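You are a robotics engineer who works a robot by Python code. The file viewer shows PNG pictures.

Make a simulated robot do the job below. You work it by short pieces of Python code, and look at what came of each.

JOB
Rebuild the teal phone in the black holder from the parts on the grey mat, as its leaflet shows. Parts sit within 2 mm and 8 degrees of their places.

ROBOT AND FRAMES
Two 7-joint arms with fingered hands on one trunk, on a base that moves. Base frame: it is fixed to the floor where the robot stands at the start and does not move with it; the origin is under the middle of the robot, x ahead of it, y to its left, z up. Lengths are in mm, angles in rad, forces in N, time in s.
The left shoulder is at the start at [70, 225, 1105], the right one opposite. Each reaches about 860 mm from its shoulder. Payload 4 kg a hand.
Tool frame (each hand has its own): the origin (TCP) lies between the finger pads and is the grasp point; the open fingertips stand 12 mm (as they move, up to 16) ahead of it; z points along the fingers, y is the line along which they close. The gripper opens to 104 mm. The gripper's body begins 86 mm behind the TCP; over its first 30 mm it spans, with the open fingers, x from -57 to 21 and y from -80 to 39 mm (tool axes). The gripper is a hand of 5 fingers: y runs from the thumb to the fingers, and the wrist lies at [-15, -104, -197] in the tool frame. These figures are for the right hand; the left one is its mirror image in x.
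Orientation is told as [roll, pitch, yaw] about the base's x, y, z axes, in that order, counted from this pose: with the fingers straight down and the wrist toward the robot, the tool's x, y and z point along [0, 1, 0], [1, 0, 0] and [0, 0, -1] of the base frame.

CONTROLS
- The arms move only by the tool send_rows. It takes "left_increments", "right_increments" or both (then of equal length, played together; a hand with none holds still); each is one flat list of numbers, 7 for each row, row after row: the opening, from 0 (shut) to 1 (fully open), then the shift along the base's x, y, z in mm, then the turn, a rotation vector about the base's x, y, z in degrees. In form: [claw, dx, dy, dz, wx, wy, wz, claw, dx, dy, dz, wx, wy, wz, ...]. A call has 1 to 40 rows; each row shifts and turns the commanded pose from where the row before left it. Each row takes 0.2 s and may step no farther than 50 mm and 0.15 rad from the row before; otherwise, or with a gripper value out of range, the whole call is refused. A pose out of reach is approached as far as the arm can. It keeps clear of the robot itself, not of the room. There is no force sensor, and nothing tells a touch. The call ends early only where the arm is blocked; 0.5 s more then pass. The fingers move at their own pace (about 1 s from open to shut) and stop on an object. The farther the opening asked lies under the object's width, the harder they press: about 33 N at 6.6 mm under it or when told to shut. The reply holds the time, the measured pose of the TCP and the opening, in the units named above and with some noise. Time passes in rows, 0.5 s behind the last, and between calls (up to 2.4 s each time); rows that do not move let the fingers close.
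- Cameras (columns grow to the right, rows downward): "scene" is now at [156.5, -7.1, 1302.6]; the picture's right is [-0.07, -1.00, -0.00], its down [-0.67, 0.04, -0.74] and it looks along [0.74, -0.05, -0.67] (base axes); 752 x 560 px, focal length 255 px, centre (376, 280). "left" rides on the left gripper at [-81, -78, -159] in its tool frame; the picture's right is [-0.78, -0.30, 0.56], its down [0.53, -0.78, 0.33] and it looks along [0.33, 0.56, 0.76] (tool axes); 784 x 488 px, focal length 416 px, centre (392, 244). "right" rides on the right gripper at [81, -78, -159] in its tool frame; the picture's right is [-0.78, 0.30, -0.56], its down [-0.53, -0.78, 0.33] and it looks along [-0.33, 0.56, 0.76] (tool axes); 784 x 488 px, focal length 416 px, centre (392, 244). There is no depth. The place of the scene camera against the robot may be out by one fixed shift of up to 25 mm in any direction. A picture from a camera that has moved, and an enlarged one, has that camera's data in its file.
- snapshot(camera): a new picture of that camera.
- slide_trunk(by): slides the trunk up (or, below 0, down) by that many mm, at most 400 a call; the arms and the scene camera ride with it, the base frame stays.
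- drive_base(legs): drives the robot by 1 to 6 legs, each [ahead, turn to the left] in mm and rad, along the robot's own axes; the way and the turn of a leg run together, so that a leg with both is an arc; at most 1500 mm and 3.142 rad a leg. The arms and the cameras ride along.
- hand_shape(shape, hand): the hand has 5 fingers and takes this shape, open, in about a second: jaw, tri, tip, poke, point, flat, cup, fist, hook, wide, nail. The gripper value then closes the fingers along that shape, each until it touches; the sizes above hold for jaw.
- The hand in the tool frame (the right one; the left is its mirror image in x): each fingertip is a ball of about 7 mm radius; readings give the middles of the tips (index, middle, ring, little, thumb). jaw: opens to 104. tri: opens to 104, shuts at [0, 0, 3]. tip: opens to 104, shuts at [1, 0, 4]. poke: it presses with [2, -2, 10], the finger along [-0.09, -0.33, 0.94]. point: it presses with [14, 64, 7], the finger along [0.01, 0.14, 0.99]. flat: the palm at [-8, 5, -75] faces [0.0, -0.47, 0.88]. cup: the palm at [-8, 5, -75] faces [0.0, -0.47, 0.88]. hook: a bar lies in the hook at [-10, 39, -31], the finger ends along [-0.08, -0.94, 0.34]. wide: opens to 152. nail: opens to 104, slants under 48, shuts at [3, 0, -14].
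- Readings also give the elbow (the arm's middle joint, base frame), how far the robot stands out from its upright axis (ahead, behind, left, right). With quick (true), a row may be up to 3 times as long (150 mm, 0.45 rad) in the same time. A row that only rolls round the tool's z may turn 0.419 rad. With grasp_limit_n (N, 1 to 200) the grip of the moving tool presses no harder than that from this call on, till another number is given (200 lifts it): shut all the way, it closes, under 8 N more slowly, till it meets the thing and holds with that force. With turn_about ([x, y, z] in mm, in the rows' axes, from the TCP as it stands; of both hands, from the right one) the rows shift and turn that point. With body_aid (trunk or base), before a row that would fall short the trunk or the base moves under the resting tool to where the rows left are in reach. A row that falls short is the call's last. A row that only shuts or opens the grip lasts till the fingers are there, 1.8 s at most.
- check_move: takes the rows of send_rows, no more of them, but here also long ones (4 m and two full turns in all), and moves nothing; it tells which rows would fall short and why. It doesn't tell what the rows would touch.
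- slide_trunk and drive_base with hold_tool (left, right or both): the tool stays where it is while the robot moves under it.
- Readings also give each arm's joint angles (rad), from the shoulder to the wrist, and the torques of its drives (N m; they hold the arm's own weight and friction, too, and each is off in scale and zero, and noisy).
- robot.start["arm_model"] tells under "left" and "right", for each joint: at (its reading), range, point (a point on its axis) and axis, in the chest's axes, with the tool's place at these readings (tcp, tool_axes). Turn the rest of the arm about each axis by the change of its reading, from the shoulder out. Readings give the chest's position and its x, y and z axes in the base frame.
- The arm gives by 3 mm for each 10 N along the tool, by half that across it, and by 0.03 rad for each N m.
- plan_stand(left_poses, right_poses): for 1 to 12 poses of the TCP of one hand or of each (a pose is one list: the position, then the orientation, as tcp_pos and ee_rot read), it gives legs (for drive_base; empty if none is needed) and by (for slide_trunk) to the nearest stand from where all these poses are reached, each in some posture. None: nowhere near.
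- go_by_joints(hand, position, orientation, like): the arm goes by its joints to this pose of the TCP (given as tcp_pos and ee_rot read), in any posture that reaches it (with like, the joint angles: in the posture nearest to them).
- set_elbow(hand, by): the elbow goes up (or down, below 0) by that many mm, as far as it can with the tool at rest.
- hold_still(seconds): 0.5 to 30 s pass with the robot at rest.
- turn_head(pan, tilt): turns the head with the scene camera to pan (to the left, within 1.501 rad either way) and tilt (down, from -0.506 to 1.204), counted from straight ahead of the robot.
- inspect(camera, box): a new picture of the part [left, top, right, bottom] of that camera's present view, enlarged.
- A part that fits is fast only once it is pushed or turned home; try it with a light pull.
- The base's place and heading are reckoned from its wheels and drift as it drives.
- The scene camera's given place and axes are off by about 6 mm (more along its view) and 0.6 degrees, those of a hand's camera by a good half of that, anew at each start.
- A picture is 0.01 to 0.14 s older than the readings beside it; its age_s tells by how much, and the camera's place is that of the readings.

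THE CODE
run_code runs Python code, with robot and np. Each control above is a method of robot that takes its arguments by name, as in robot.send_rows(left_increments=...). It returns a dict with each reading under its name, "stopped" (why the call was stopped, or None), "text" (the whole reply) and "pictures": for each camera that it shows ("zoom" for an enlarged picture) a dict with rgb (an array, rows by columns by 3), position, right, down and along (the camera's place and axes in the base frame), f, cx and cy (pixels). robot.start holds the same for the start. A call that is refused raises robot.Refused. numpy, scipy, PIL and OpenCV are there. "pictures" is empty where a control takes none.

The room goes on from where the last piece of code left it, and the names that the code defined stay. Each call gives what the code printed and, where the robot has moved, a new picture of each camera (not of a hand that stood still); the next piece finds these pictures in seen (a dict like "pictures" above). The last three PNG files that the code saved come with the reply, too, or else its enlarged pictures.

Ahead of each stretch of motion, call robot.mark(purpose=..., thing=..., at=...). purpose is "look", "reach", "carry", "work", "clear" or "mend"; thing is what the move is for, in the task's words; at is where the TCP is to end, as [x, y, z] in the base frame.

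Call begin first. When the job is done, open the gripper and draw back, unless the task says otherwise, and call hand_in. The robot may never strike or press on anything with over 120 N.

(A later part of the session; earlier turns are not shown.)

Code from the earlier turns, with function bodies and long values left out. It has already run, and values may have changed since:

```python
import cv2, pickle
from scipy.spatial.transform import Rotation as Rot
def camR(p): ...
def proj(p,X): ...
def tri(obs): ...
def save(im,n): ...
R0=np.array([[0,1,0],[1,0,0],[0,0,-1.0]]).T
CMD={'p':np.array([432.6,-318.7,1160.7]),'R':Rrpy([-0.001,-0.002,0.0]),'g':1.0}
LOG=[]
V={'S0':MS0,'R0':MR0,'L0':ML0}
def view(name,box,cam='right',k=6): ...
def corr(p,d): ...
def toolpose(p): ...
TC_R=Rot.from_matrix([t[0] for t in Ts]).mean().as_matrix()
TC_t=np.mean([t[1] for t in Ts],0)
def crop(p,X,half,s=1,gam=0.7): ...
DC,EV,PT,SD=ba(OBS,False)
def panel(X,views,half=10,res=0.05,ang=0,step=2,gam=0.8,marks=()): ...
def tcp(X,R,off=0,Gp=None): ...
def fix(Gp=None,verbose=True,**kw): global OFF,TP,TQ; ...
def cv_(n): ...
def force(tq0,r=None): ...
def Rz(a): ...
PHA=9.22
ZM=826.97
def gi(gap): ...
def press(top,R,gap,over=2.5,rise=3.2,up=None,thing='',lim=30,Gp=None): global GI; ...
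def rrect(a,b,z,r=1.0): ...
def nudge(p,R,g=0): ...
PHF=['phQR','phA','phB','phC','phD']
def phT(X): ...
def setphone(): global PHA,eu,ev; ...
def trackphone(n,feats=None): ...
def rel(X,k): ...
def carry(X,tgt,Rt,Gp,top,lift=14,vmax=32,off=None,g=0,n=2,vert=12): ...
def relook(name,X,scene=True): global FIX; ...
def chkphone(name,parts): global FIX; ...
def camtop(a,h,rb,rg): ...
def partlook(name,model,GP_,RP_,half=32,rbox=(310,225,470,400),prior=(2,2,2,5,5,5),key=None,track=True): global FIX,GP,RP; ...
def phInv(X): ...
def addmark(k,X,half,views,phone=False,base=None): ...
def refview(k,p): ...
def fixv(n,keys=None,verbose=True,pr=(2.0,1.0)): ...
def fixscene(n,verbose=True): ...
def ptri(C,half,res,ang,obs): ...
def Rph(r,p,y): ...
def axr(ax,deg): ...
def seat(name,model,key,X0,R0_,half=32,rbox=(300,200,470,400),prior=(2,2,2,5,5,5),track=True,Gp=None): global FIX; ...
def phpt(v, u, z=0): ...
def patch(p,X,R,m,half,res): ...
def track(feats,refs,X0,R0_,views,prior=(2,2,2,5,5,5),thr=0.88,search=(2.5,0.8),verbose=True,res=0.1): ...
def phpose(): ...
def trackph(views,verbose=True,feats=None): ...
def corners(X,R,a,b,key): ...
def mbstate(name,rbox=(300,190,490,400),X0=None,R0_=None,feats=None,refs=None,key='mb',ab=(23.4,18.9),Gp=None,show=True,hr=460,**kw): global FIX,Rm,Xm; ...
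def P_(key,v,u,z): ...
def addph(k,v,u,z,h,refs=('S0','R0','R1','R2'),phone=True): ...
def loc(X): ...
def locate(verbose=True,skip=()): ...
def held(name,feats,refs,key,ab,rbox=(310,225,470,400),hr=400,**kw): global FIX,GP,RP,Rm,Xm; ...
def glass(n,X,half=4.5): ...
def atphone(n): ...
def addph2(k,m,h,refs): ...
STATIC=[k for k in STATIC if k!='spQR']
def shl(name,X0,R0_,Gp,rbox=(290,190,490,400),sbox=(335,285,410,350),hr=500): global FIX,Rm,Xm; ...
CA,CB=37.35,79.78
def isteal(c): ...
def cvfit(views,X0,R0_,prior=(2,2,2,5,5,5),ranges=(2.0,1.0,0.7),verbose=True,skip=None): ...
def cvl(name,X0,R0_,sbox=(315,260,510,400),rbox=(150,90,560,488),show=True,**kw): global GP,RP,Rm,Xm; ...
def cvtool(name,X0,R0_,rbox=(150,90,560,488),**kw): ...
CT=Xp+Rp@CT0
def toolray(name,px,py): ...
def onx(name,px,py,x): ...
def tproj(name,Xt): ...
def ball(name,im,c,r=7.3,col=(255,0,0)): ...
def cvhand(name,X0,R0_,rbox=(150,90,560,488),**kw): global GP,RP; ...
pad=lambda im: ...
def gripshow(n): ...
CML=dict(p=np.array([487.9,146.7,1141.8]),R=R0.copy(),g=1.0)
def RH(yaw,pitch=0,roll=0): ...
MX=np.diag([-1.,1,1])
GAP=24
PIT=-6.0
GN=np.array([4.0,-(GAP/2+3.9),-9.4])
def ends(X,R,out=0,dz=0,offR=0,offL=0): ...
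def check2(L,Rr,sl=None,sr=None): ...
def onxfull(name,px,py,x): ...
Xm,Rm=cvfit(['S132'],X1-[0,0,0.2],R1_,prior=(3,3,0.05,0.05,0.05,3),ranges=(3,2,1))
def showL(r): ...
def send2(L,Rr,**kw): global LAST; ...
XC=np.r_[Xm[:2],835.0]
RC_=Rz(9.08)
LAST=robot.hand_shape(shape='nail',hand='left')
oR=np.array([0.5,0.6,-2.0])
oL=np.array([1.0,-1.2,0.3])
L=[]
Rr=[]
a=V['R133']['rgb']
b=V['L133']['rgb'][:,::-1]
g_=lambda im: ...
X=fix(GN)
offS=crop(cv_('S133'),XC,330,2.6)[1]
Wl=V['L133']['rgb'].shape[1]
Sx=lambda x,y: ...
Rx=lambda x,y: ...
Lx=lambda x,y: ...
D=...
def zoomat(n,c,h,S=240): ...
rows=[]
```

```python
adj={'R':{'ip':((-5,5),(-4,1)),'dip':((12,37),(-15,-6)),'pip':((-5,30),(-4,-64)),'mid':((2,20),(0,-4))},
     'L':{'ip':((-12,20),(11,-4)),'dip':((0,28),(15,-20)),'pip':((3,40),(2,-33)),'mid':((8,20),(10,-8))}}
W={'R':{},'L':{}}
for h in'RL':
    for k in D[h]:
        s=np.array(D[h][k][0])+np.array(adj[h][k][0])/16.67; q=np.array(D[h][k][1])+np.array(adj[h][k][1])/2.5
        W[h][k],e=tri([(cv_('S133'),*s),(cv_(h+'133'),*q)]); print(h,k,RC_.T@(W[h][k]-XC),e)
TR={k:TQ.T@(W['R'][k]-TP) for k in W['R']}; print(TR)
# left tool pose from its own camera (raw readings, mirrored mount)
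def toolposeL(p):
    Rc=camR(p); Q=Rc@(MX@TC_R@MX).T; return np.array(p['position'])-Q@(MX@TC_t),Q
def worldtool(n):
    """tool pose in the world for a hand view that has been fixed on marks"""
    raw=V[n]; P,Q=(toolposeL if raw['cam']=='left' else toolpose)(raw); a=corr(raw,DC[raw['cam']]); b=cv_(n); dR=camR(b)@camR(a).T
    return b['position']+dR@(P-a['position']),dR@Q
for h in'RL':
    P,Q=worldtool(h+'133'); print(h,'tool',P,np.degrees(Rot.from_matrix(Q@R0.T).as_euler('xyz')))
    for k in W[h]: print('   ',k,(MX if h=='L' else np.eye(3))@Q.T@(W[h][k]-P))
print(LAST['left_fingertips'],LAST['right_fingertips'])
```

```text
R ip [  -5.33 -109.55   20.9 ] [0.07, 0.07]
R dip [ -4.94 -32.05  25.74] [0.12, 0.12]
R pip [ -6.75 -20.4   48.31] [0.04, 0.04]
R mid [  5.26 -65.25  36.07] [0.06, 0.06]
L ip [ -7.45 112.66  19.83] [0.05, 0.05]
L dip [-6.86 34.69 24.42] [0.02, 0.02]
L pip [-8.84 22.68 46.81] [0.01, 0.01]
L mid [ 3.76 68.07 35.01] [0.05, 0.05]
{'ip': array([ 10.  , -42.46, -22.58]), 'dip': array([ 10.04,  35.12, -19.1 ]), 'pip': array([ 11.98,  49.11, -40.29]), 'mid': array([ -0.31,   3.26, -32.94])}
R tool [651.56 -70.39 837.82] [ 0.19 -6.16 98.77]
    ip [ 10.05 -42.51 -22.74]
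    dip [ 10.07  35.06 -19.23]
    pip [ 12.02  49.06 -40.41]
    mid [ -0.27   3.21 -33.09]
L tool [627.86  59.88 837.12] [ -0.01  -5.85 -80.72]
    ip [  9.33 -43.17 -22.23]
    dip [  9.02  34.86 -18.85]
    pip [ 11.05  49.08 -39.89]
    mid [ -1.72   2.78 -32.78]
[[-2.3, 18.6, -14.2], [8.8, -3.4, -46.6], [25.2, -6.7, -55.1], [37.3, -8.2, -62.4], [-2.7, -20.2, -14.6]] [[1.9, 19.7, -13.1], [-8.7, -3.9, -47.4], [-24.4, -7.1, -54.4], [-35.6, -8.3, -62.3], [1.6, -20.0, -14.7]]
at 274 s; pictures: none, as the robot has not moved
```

```python
GN=np.array([4.0,-16.6,-9.4]); GNL=MX@(GN+[-0.75,-0.6,0.5]); EVH={'R':EV['R133'].copy(),'L':EV['L133'].copy()}
XC=XC+RC_@[0,-0.1,0]; RC_=Rz(9.26); CVB=np.array([0,0,-0.2])   # the tracker reads the cover 0.2 low
GRV={}
def grooves(name,X0,R0_,take=True,fixm=True,prior=(3,3,3,4,4,3),verbose=False,show=True):
    """each thumb's groove against the cover's end, by its own camera; and the arms' offsets"""
    global oR,oL
    out={}
    for h,cam,box,Gh,C,s in(('R','right',[20,0,500,440],GN,CMD,-1),('L','left',[284,0,764,440],GNL,CML,1)):
        n=h+name
        if take: view(n,box,cam)
        EV[n]=EVH[h].copy()
        if fixm:
            fixv(n,None,verbose,pr=(3,2.5))
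            if n not in EV: EV[n]=EVH[h].copy()
            EVH[h]=EV[n].copy()
        P,Q=worldtool(n); X,R=cvfit([n],X0,R0_,prior=prior,ranges=(3,2,1,0.7),verbose=verbose); X=X-CVB
        g=R.T@(P+Q@Gh-X)-[0,s*CB,0]; out[h]=(g,X,R,P+Q@Gh); o=P+Q@Gh-(C['p']+C['R']@Gh)
        if h=='R': oR=o
        else: oL=o
        print(h,'groove: v %.2f out %.2f z %.2f'%(g[0],s*g[1],g[2]),'| cover',X,Rot.from_matrix(R).as_euler('xyz',degrees=True),'off',o)
    GRV.update(out)
    if show:
        ims=[crop(cv_(h+name),out[h][3],330,1.2,0.6)[0] for h in'LR']; hh=max(i.shape[0] for i in ims); save(np.hstack([np.pad(i,((0,hh-i.shape[0]),(0,0),(0,0))) for i in ims]),'a.png')
    return out
for h,n,Gh,C in(('R','R133',GN,CMD),('L','L133',GNL,CML)):
    P,Q=worldtool(n); X=P+Q@Gh; o=X-(C['p']+C['R']@Gh); print(h,RC_.T@(X-XC),o)
    if h=='R': oR=o
    else: oL=o
def ends(X,R,out=(0,0),dz=(0,0),offR=0,offL=0,v=(0,0)):
    """hand poses for the cover at (X,R); out, dz and v are (left, right)"""
    Rr=R@RH(90,PIT); Rl=R@RH(-90,PIT)
    return (tcp(X+R@[v[0],CB+out[0],dz[0]],Rl,offL,GNL),Rl,GAP/104),(tcp(X+R@[v[1],-CB-out[1],dz[1]],Rr,offR,GN),Rr,GAP/104)
L=[];Rr=[]
for dz in(7.5,3.5,0.8,-0.5,-0.5):
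    a,b=ends(XC,RC_,(4.2,4.5),(dz,dz),oR,oL); L.append(a); Rr.append(b)
send2(L,Rr)
grooves('134',XC+CVB,RC_,verbose=True)
view('S134',[280,240,510,400],'scene'); fixscene('S134',False); save(crop(cv_('S134'),XC,330,2.6,0.75)[0][450:1150],'b.png')
```

```text
R [  0.57 -82.29  10.4 ] [ 0.98  2.79 -2.53]
L [-1.01 85.59  9.22] [-1.07 -1.06 -0.84]
t 275.1 tcp [651.0, -74.4, 827.5] err [ 0.78  0.85 -1.92] rpy [ 0.17 -6.07 99.24] gap 24.1 tips [  2.2  18.2 -14.1] [  1.6 -20.  -14.7] stop None
   q [1.37, 0.234, -1.396, 0.593, 2.11, -1.377, -1.492] tq [21.05, -0.71, 4.05, 1.91, 0.69, -0.09, -0.13] elbow [391.7, -282.7, 1045.2] chest [1.5, -0.4, 1106.2]
  L tcp [629.0, 57.6, 827.1] err [-1.18 -1.88 -1.19] rpy [  0.    -5.79 -80.67] gap 24.6 tips [ -2.3  18.6 -14.2] [ -2.7 -20.2 -14.6]
   q [1.157, 0.408, -1.08, 1.117, 1.66, -1.173, -0.908] tq [18.17, 0.57, 6.39, 1.96, 0.42, 0.75, 0.06] elbow [358.4, 336.7, 994.0]
R134 marks ['spot4', 'spot5'] x [ 0.9  -0.73 -1.48  0.36 -0.74 -0.05] rms 0.05
cover feats {'R134': [6]} edges {'R134': [46, 6, 13, 12]} rms 0.44 sd [0.14 0.51 0.54 0.25 0.25 0.06]
R groove: v -0.46 out 4.98 z 1.03 | cover [636.59  -6.75 834.84] [ 0.19 -0.36  9.35] off [ 0.81  2.69 -1.45]
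L134 marks ['spot7'] x [-0.09  0.4  -0.03  1.56  0.23 -1.19] rms 0.01
cover feats {'L134': [5]} edges {'L134': [45, 7, 12, 11]} rms 0.39 sd [0.14 0.19 0.23 0.08 0.21 0.06]
L groove: v -0.63 out 3.75 z -0.56 | cover [636.45  -7.26 834.95] [-0.   -0.23  9.25] off [-1.66 -1.68 -0.96]
at 275 s; pictures: scene, right, left, a.png, b.png
```

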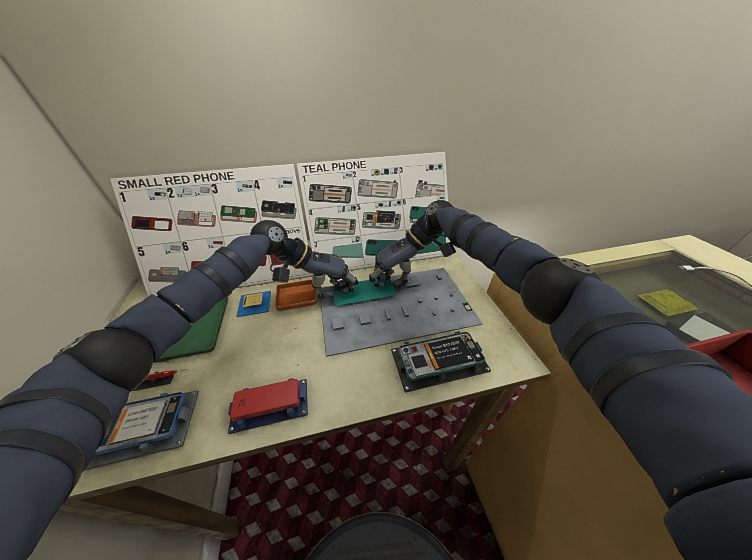

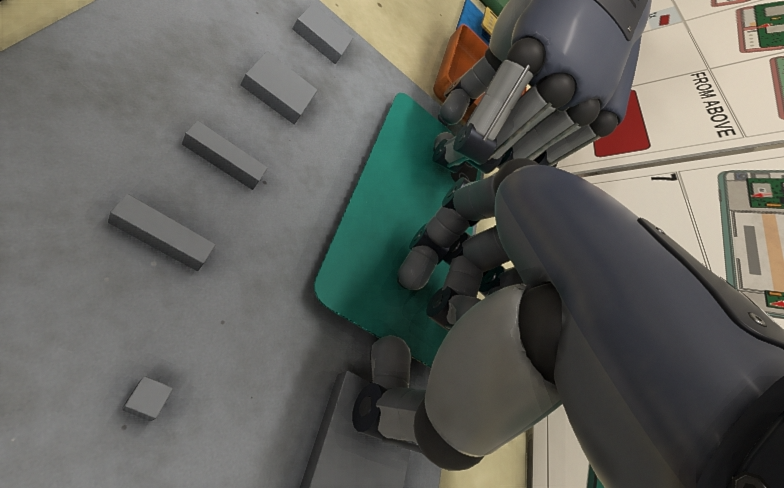

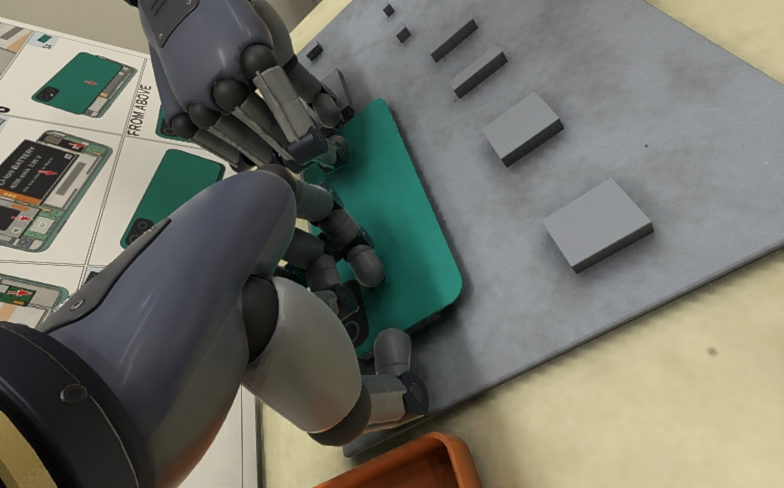

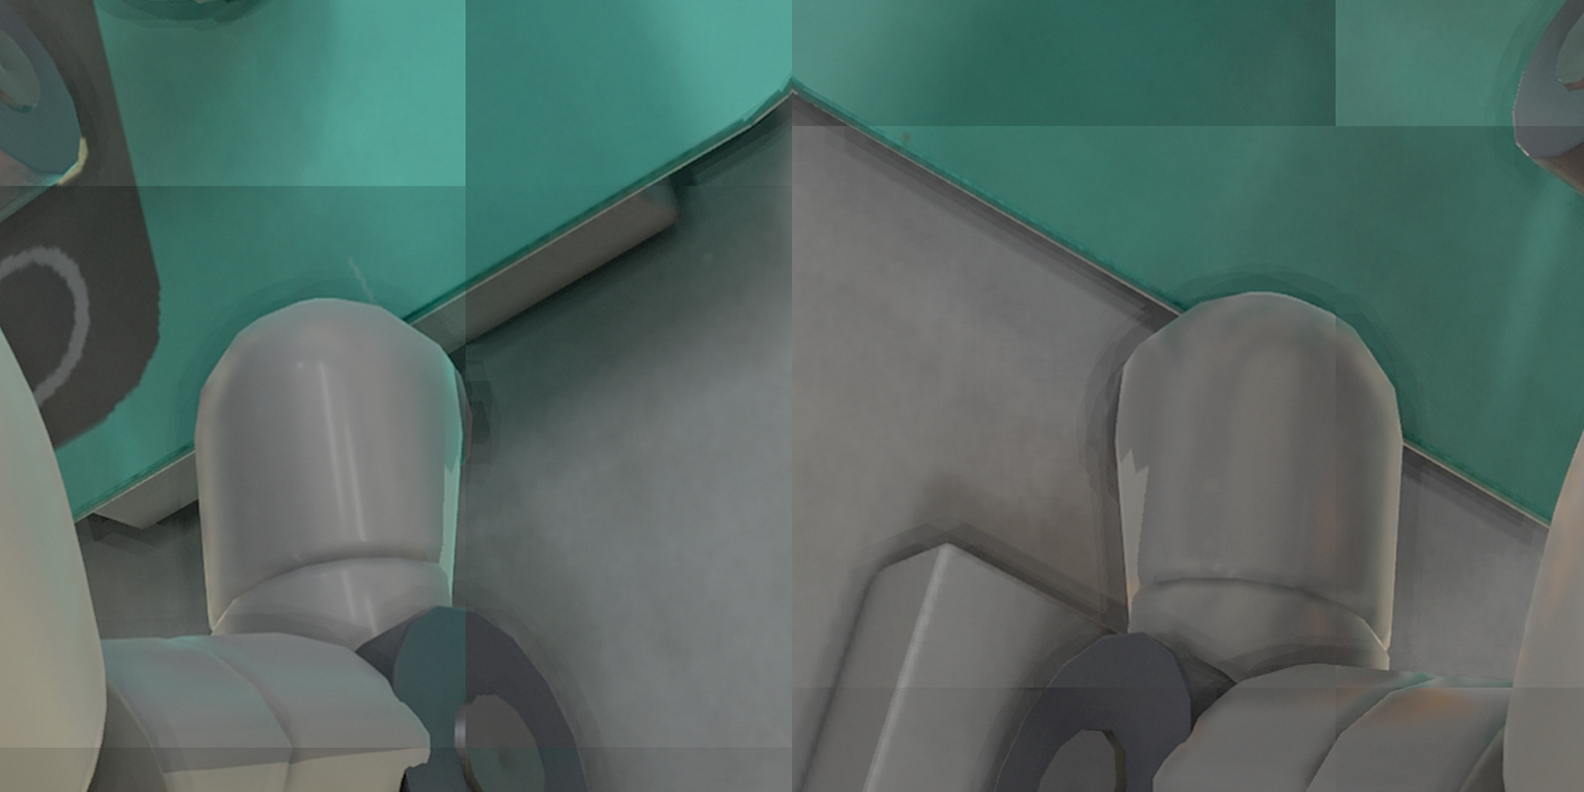

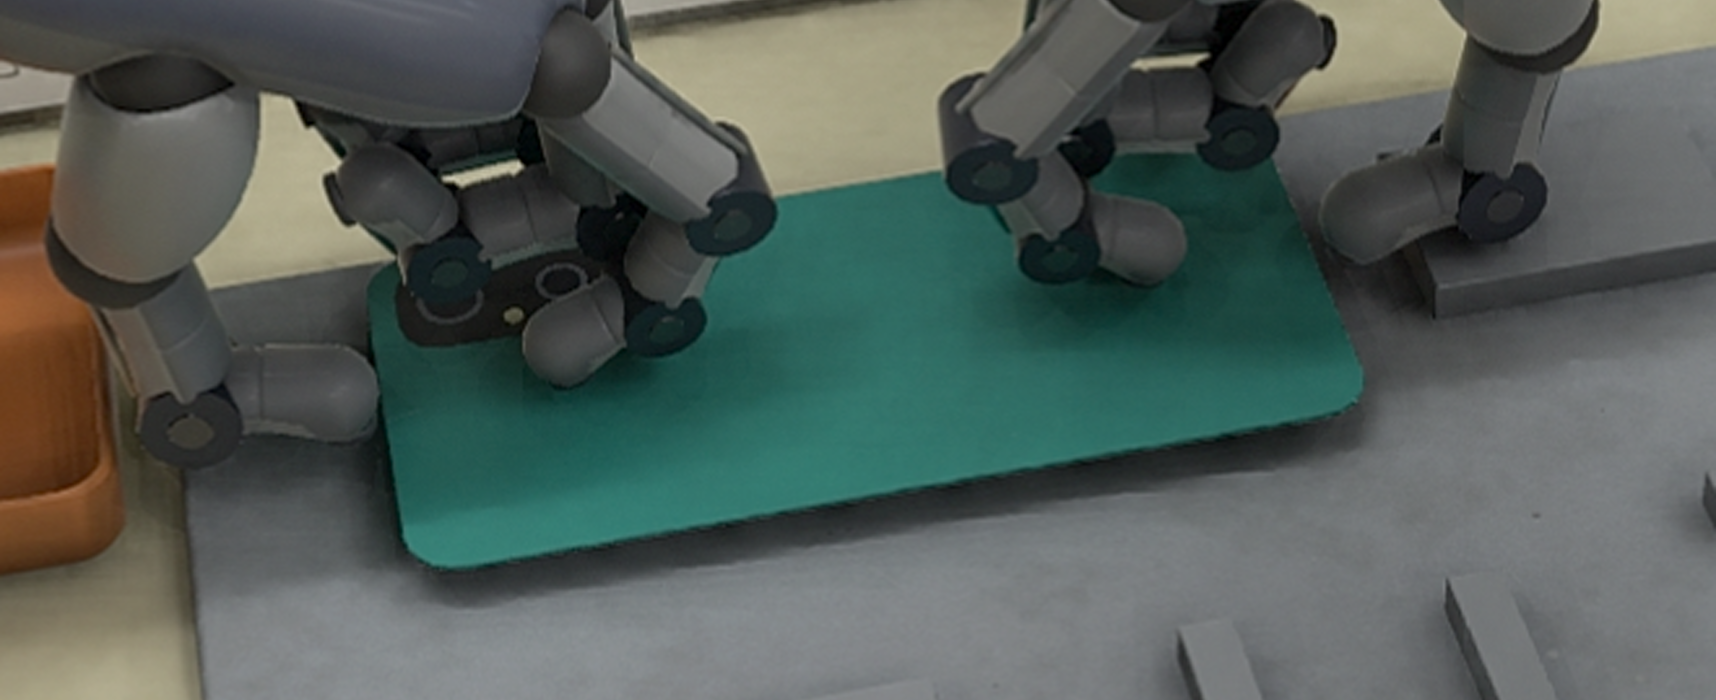

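```python
IPT={'R':np.array([10.03,-42.5,-22.66]),'L':MX@np.array([9.33,-43.17,-22.23])}
def ipscene(sn,h,guess):
    """thumb joint's disc in a scene view, by matching to S133"""
    a=cv_('S133'); b=cv_(sn); ca=proj(a,W[h]['ip'])[0]; cb=proj(b,guess)[0]; sc=((W[h]['ip']-a['position'])@a['along'])/((guess-b['position'])@b['along'])
    def cut(p,c,hh,s):
        k=4/s; M=np.array([[k,0,hh*4-k*c[0]+0.5*k-0.5],[0,k,hh*4-k*c[1]+0.5*k-0.5]]); return cv2.warpAffine(p['rgb'],M,(hh*8,hh*8),flags=cv2.INTER_CUBIC).astype(np.float32)
    A=cut(a,ca,14,1); B=cut(b,cb,22,sc); c=cv2.matchTemplate(B,A,cv2.TM_CCOEFF_NORMED); i,j=np.unravel_index(np.argmax(c),c.shape)
    return cb+np.array([j-32,i-32])/4*sc,c[i,j]
def iptri(name,h):
    n=h+name; P,Q=worldtool(n); g=P+Q@IPT[h]; s,sc=ipscene('S'+name,h,g); X,e=tri([(cv_('S'+name),*s),(cv_(n),*proj(cv_(n),g)[0])])
    return X-g,sc,e
for h in'RL':
    d,sc,e=iptri('134',h); print(h,'correction',RC_.T@d,sc,e,'groove',RC_.T@(GRV[h][3]+d-XC))
FIX=STATIC; X=fix(GN); print(RC_.T@(X-XC))
print('right load',force(np.array(LOG[-2][1]['right_joint torques'])))
```

```text
R correction [ 0.13  0.09 -0.33] 0.91664034 [0.05, 0.05] groove [ -0.06 -84.27   0.25]
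L correction [-0.12  0.08  0.26] 0.9137856 [0.02, 0.02] groove [-0.8  83.54 -0.36]
locate ['spot4', 'spot5', 'spotD'] shift [-0.39  0.62  0.59] sd [0.06 0.13 0.33] rms 0.01 []
grip point [649.89 -90.52 835.63] off [ 0.8   2.64 -1.4 ] rpy [ 0.11 -6.12 99.26]
[ -0.21 -84.4    0.63]
right load [ 0.12 -0.52  0.58]
at 275 s; pictures: 3691_zoom.png, 3692_zoom.png, 3693_zoom.png
```

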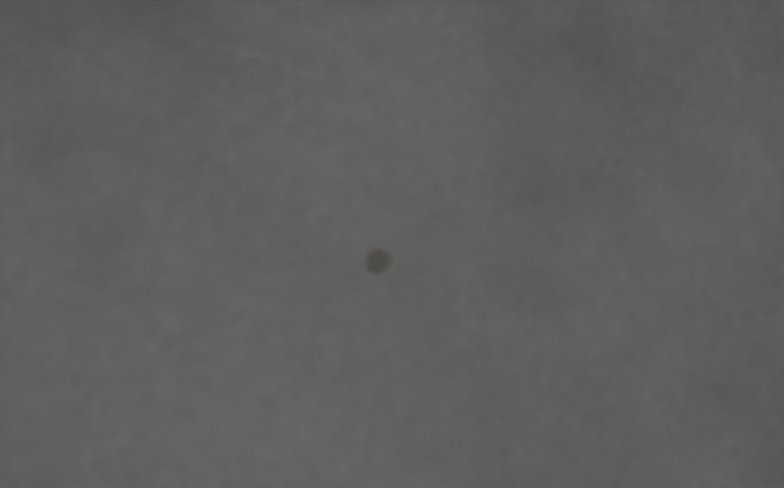

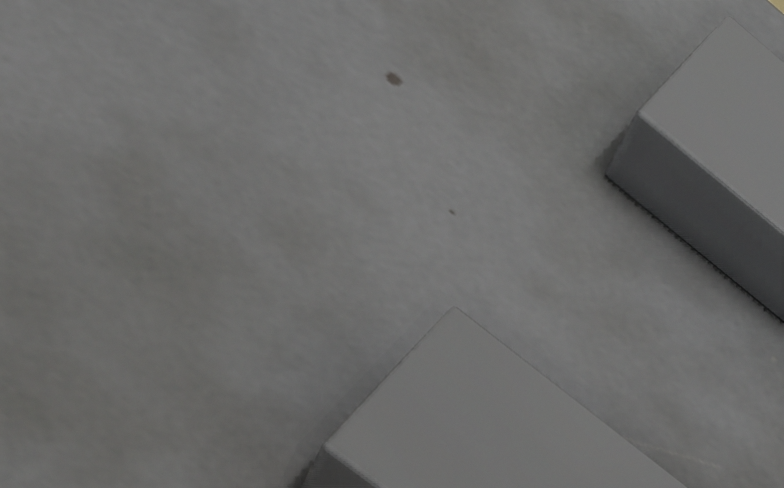

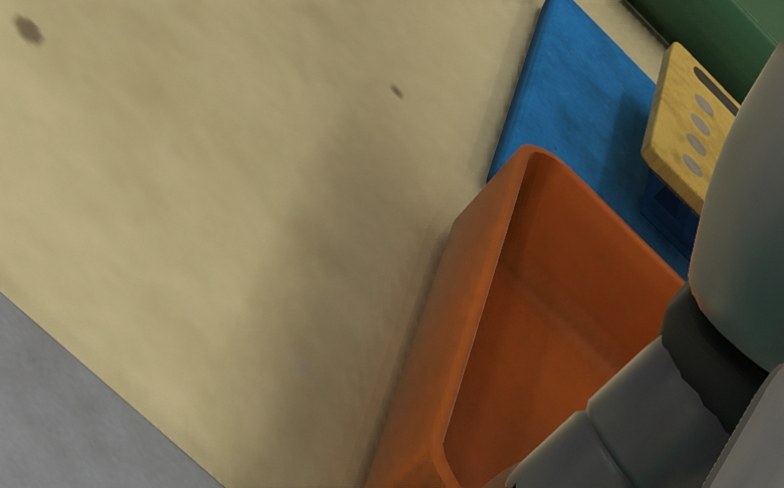

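```python
u_=RC_[:,1]; v_=RC_[:,0]
send2([(CML['p']+[0,0,-0.6]+0.7*v_,CML['R'],CML['g'])]*2,[(CMD['p']+[0,0,-1.3]+0.8*u_,CMD['R'],CMD['g'])]*2)
def both(name,X0,R0_,sbox=(280,240,510,400),**kw):
    global oR,oL
    out=grooves(name,X0,R0_,**kw); view('S'+name,list(sbox),'scene'); fixscene('S'+name,False); gw={}
    for h,C,Gh in(('R',CMD,GN),('L',CML,GNL)):
        d,sc,e=iptri(name,h); gw[h]=out[h][3]+(d if sc>0.8 else 0); print(h,'scene correction',RC_.T@d,round(sc,2),'groove rel XC',RC_.T@(gw[h]-XC))
    return out,gw
out,gw=both('135',XC+CVB,RC_)
```

```text
t 275.6 tcp [650.3, -74.6, 826.4] err [ 0.21 -0.14 -1.72] rpy [ 0.17 -6.07 99.24] gap 24.1 tips [  2.2  18.2 -14.1] [  1.6 -20.  -14.7] stop None
   q [1.368, 0.232, -1.395, 0.586, 2.108, -1.377, -1.496] tq [20.43, -0.82, 3.78, 2.14, 0.52, 0.01, -0.15] elbow [390.1, -282.4, 1044.7] chest [1.2, -0.3, 1106.3]
  L tcp [629.1, 57.7, 827.2] err [-1.77 -1.9  -0.49] rpy [  0.    -5.9  -80.67] gap 24.6 tips [ -2.3  18.6 -14.2] [ -2.7 -20.2 -14.6]
   q [1.157, 0.408, -1.08, 1.117, 1.66, -1.173, -0.909] tq [17.52, 0.51, 6.48, 1.58, 0.44, 0.74, 0.03] elbow [358.4, 336.7, 994.0]
R groove: v -0.34 out 4.77 z -0.48 | cover [636.54  -6.84 834.95] [ 0.1  -0.34  9.31] off [ 0.93  2.03 -1.4 ]
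L groove: v -0.50 out 3.76 z -0.53 | cover [636.5   -7.17 835.1 ] [ 0.02 -0.19  9.28] off [-2.22 -1.68 -0.15]
R scene correction [ 0.23  0.16 -0.54] 0.92 groove rel XC [  0.06 -84.07  -1.22]
L scene correction [ 0.02 -0.01 -0.11] 0.92 groove rel XC [-0.52 83.55 -0.52]
at 276 s; pictures: scene, a.png
```

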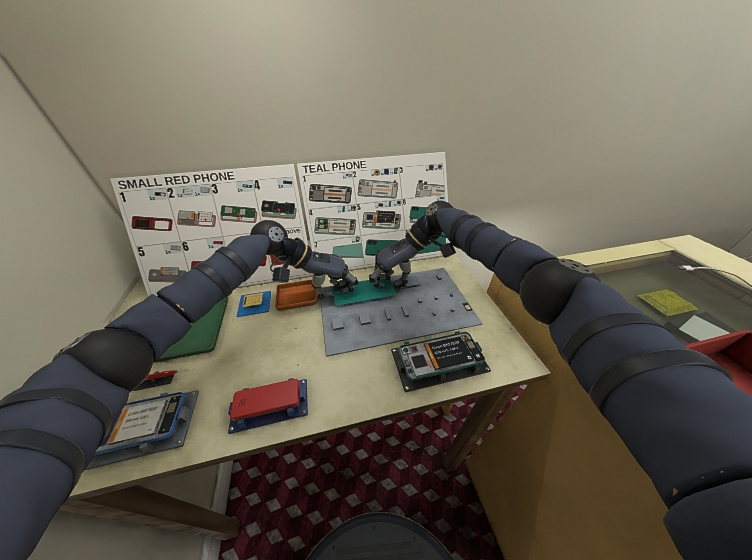

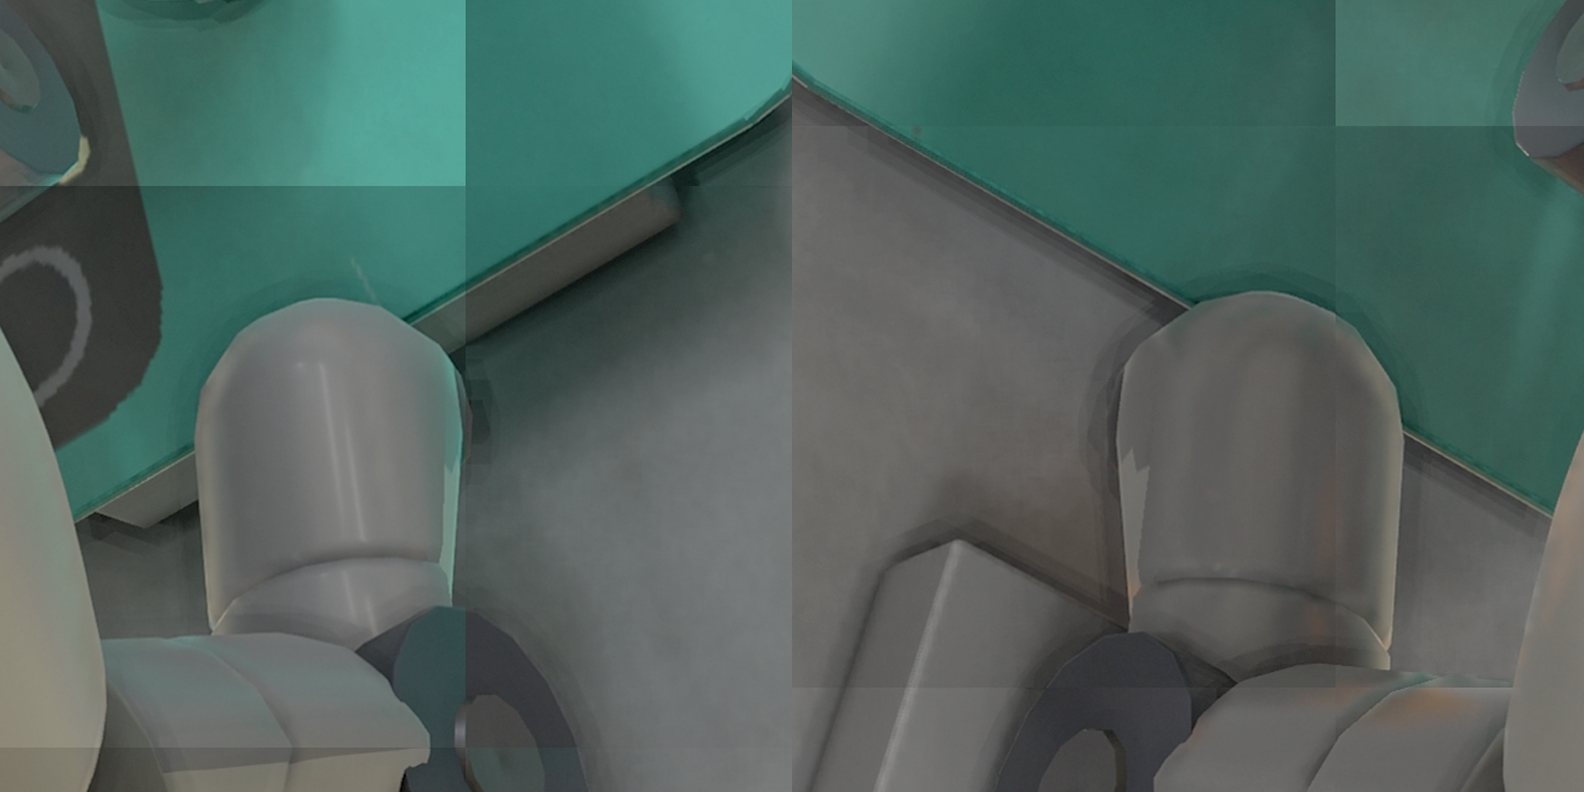

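```python
robot.mark(purpose="reach", thing="back cover", at=[float(x) for x in CMD['p']+10.3*u_])
tqR0=np.array(LAST['right_joint torques']); tqL0=np.array(LAST['left_joint torques'])
Rr=[(CMD['p']+s*u_,CMD['R'],CMD['g']) for s in(2,4.5,7,9,10.3,10.3)]
L=[(CML['p']-s*u_,CML['R'],CML['g']) for s in(0,0,0,0.5,1.0,1.0)]
send2(L,Rr); print('right load',force(tqR0))
out,gw=both('136',XC+CVB+4*u_,RC_)
save(crop(cv_('S136'),XC,330,2.6,0.75)[0][450:1150],'b.png')
```

```text
t 277.3 tcp [648.8, -66.0, 827.2] err [ 0.37 -1.71 -0.92] rpy [ 0.23 -6.07 99.12] gap 24.8 tips [  2.2  18.2 -14.1] [  2.5 -20.8 -15.4] stop None
   q [1.365, 0.227, -1.393, 0.607, 2.1, -1.363, -1.473] tq [19.74, -2.77, 4.14, 3.87, 1.36, 0.22, -0.06] elbow [392.3, -282.7, 1044.4] chest [1.0, -0.5, 1106.2]
  L tcp [630.2, 58.8, 827.2] err [-0.83  0.19 -0.49] rpy [  0.    -5.79 -80.67] gap 24.1 tips [ -2.3  18.6 -14.2] [ -1.5 -21.2 -13.1]
   q [1.157, 0.41, -1.079, 1.117, 1.66, -1.173, -0.909] tq [17.77, -1.18, 6.34, 2.51, 0.67, 1.15, 0.12] elbow [358.4, 341.5, 991.0]
right load [ 0.59 -4.43  0.44]
R groove: v -4.84 out 7.45 z 14.51 | cover [637.82   5.63 825.22] [3.73 0.98 9.5 ] off [ 0.42  0.27 -1.62]
L groove: v -2.25 out 0.35 z -0.53 | cover [636.49  -2.72 835.2 ] [-0.02 -0.36  8.41] off [-2.37  0.33 -0.12]
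R scene correction [-0.61 -0.4   0.23] 0.92 groove rel XC [ -1.58 -75.97  -0.66]
L scene correction [-0.45  0.33  0.91] 0.9 groove rel XC [-0.81 84.89  0.53]
at 277 s; pictures: scene, right, a.png, b.png
```

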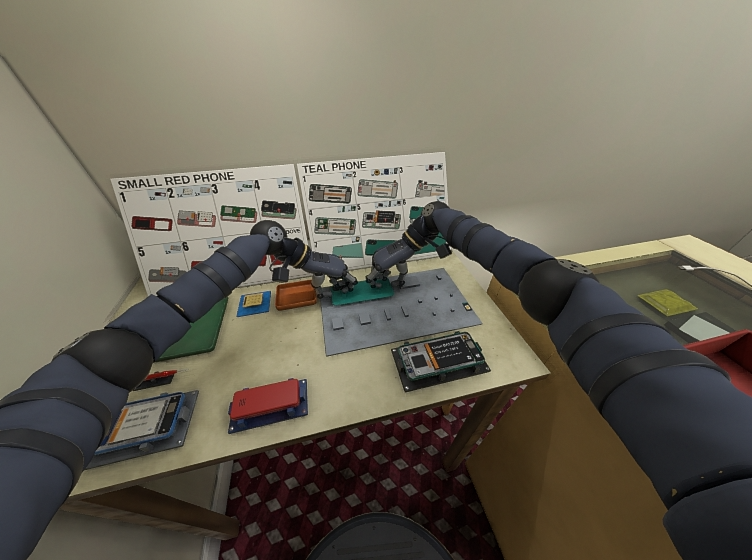

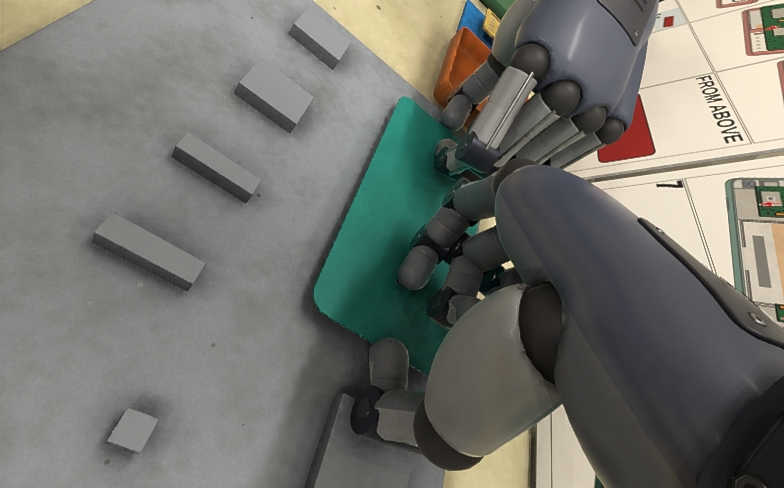

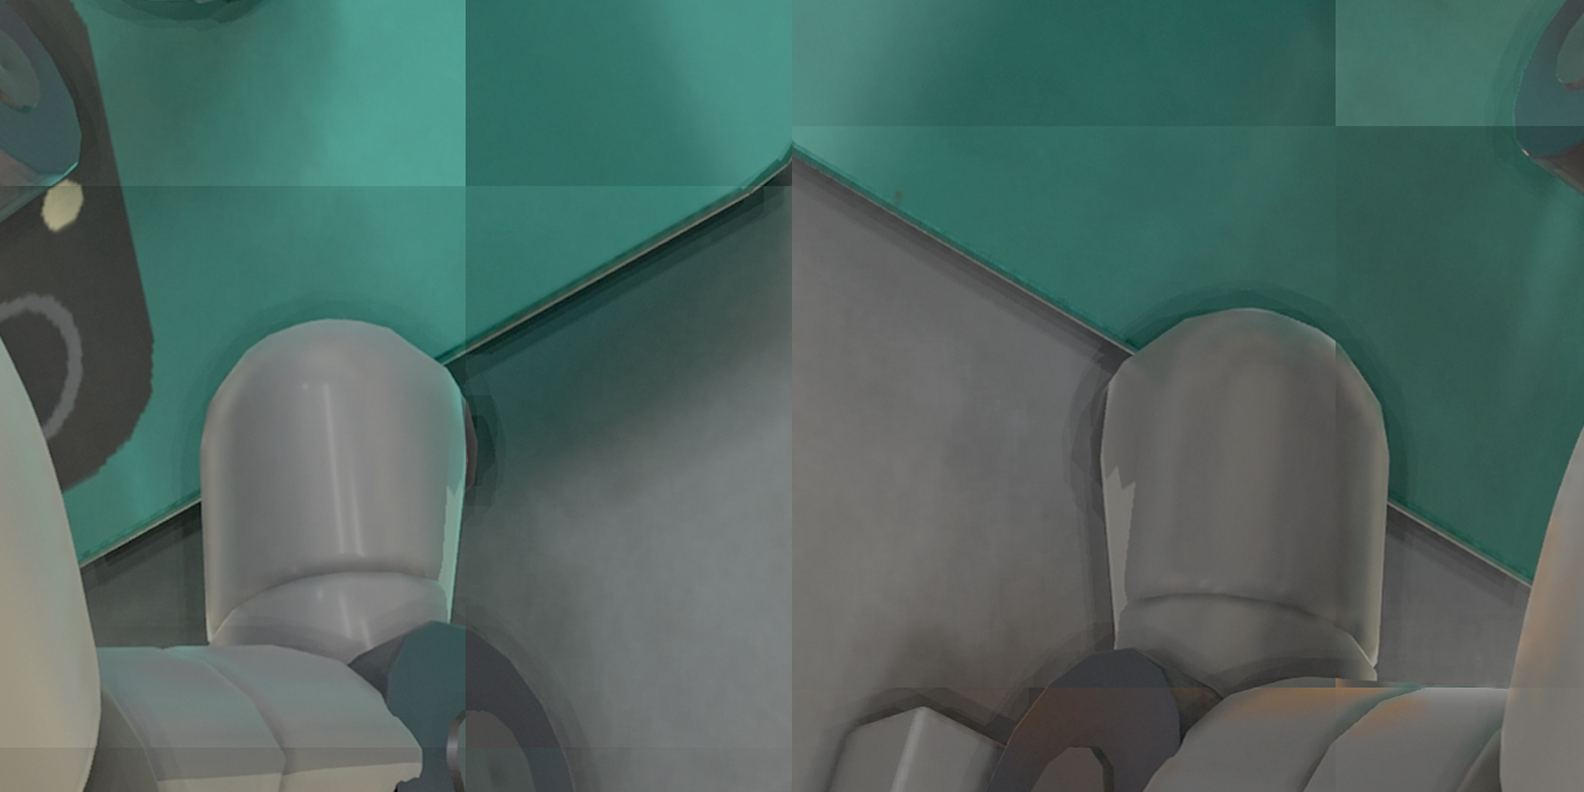

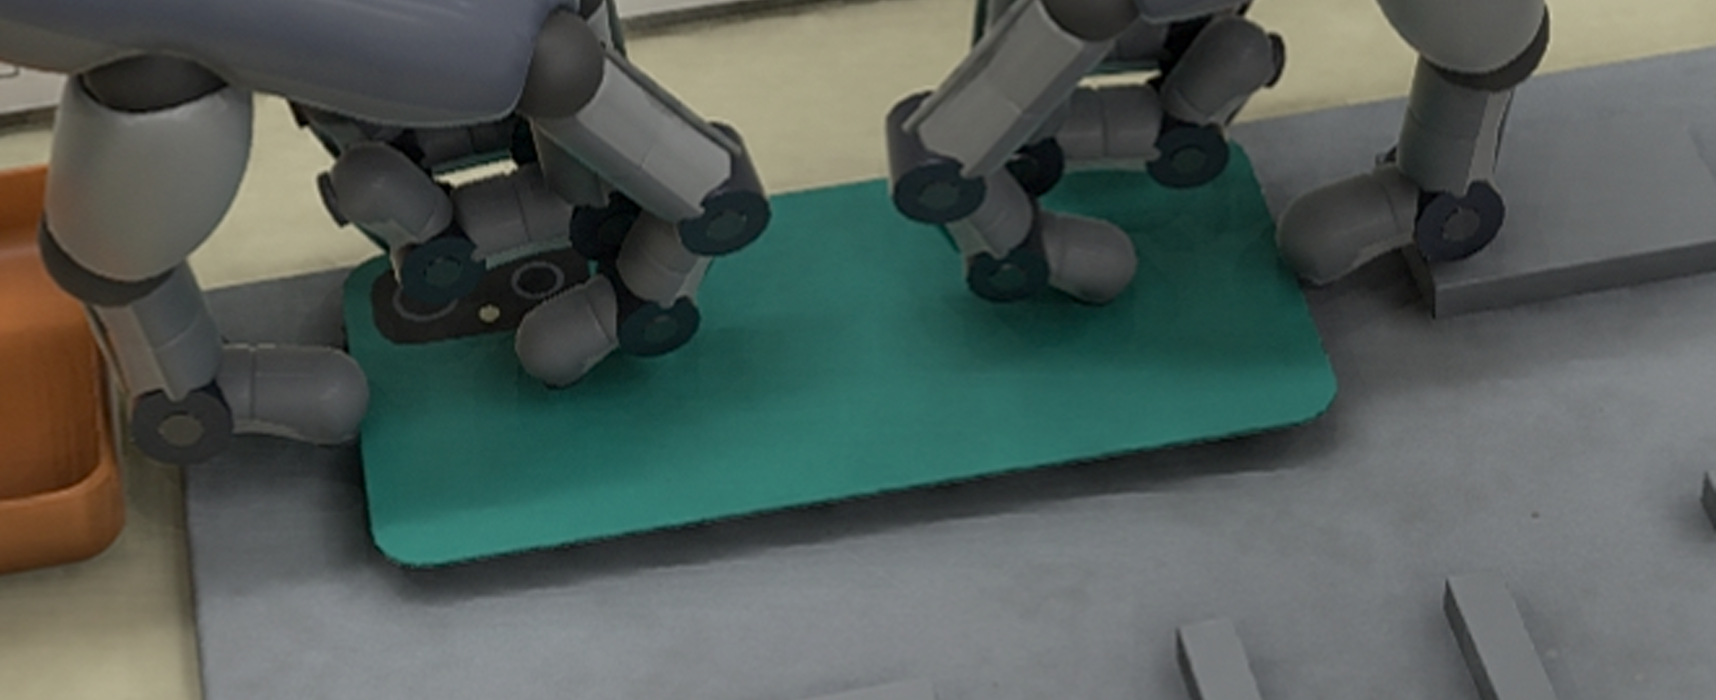

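```python
def cover3(name,X0,R0_,prior=(3,3,3,4,4,3),sbox=(280,240,510,400),verbose=False,phone=False):
    """the cover by all three cameras, and each thumb against it"""
    global Xm,Rm,oR,oL,FIX
    FIX=STATIC; view('S'+name,list(sbox),'scene'); fixscene('S'+name,False)
    if phone: FIX=STATIC+PHF
    for h,cam,box in(('R','right',[20,0,560,488]),('L','left',[224,0,764,488])):
        n=h+name; view(n,box,cam); fixv(n,None,verbose,pr=(3,2.5))
        if n not in EV: EV[n]=EVH[h].copy()
        EVH[h]=EV[n].copy()
    X,R=cvfit(['S'+name,'L'+name],X0+CVB,R0_,prior=prior,ranges=(4,3,2,1),verbose=False)
    X,R=cvfit(['S'+name,'L'+name,'R'+name],X,R,prior=prior,ranges=(1.5,1,0.7),verbose=True); Xm,Rm=X-CVB,R
    print('cover',Xm,'rpy',Rot.from_matrix(R).as_euler('xyz',degrees=True)); ims=[]
    for h,Gh,C,s in(('L',GNL,CML,1),('R',GN,CMD,-1)):
        n=h+name; P,Q=worldtool(n); Xo,Ro=cvfit([n],X,R,prior=(0.7,0.7,0.7,0.5,0.5,0.5),ranges=(1,0.7),verbose=False)
        g=Ro.T@(P+Q@Gh-(Xo-CVB))-[0,s*CB,0]; o=P+Q@Gh-(C['p']+C['R']@Gh); print(' ',h,'groove: v %.2f out %.2f z %.2f'%(g[0],s*g[1],g[2]),'off',o)
        if h=='R': oR=o
        else: oL=o
        ims.append(crop(cv_(n),P+Q@Gh,330,1.2,0.6)[0])
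    hh=max(i.shape[0] for i in ims); save(np.hstack([np.pad(i,((0,hh-i.shape[0]),(0,0),(0,0))) for i in ims]),'a.png')
    a=crop(cv_('S'+name),Xm,330,2.6,0.75)[0]; save(a[max(0,a.shape[0]//2-450):a.shape[0]//2+400],'b.png')
robot.mark(purpose="carry", thing="back cover", at=[float(x) for x in ends(CT+[0,0,1.2],Rz(PHA))[1][0]])
Rr=[(CMD['p']+s*u_+[0,0,z],CMD['R'],CMD['g']) for s,z in((0.5,0.6),(1.0,2),(1.3,4),(1.3,6),(1.3,6.5))]
L=[(CML['p']-s*u_+[0,0,z],CML['R'],CML['g']) for s,z in((0.5,0.6),(1.0,2),(1.3,4),(1.3,6),(1.3,6.5))]
send2(L,Rr); print('right load',force(tqR0))
cover3('137',XC+RC_@[0.7,4.3,5.2],Rz(8.4))
```

```text
t 278.6 tcp [648.1, -63.9, 831.9] err [-0.13 -0.89 -2.72] rpy [ 0.23 -6.07 99.12] gap 24.9 tips [  2.2  18.2 -14.1] [  2.5 -20.8 -15.4] stop None
   q [1.4, 0.236, -1.473, 0.623, 2.178, -1.344, -1.47] tq [21.51, -4.18, 5.14, 3.98, 1.83, 0.08, -0.04] elbow [389.9, -282.3, 1051.1] chest [1.2, 0.7, 1105.8]
  L tcp [631.3, 58.6, 833.4] err [ 0.06  1.27 -0.79] rpy [  0.    -5.79 -80.62] gap 24.3 tips [ -2.3  18.6 -14.2] [ -2.1 -20.  -15.2]
   q [1.185, 0.417, -1.105, 1.119, 1.684, -1.171, -0.901] tq [18.36, -3.35, 7.0, 2.84, 1.08, 1.68, 0.14] elbow [360.8, 341.6, 997.1]
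right load [ 1.28 -5.2  -2.43]
cover feats {'S137': [2, 3, 5], 'L137': [2, 5], 'R137': []} edges {'S137': [46, 6, 13, 9], 'L137': [46, 4, 9, 9], 'R137': [46, 3, 12, 12]} rms 0.56 sd [0.04 0.04 0.06 0.04 0.11 0.04]
cover [636.47  -2.42 840.43] rpy [0.59 3.55 8.53]
  L groove: v -1.08 out -0.20 z -0.76 off [-1.54  1.49 -0.7 ]
  R groove: v -0.47 out -0.66 z -0.15 off [ 0.71  0.2  -2.67]
at 279 s; pictures: scene, right, left, a.png, b.png
```

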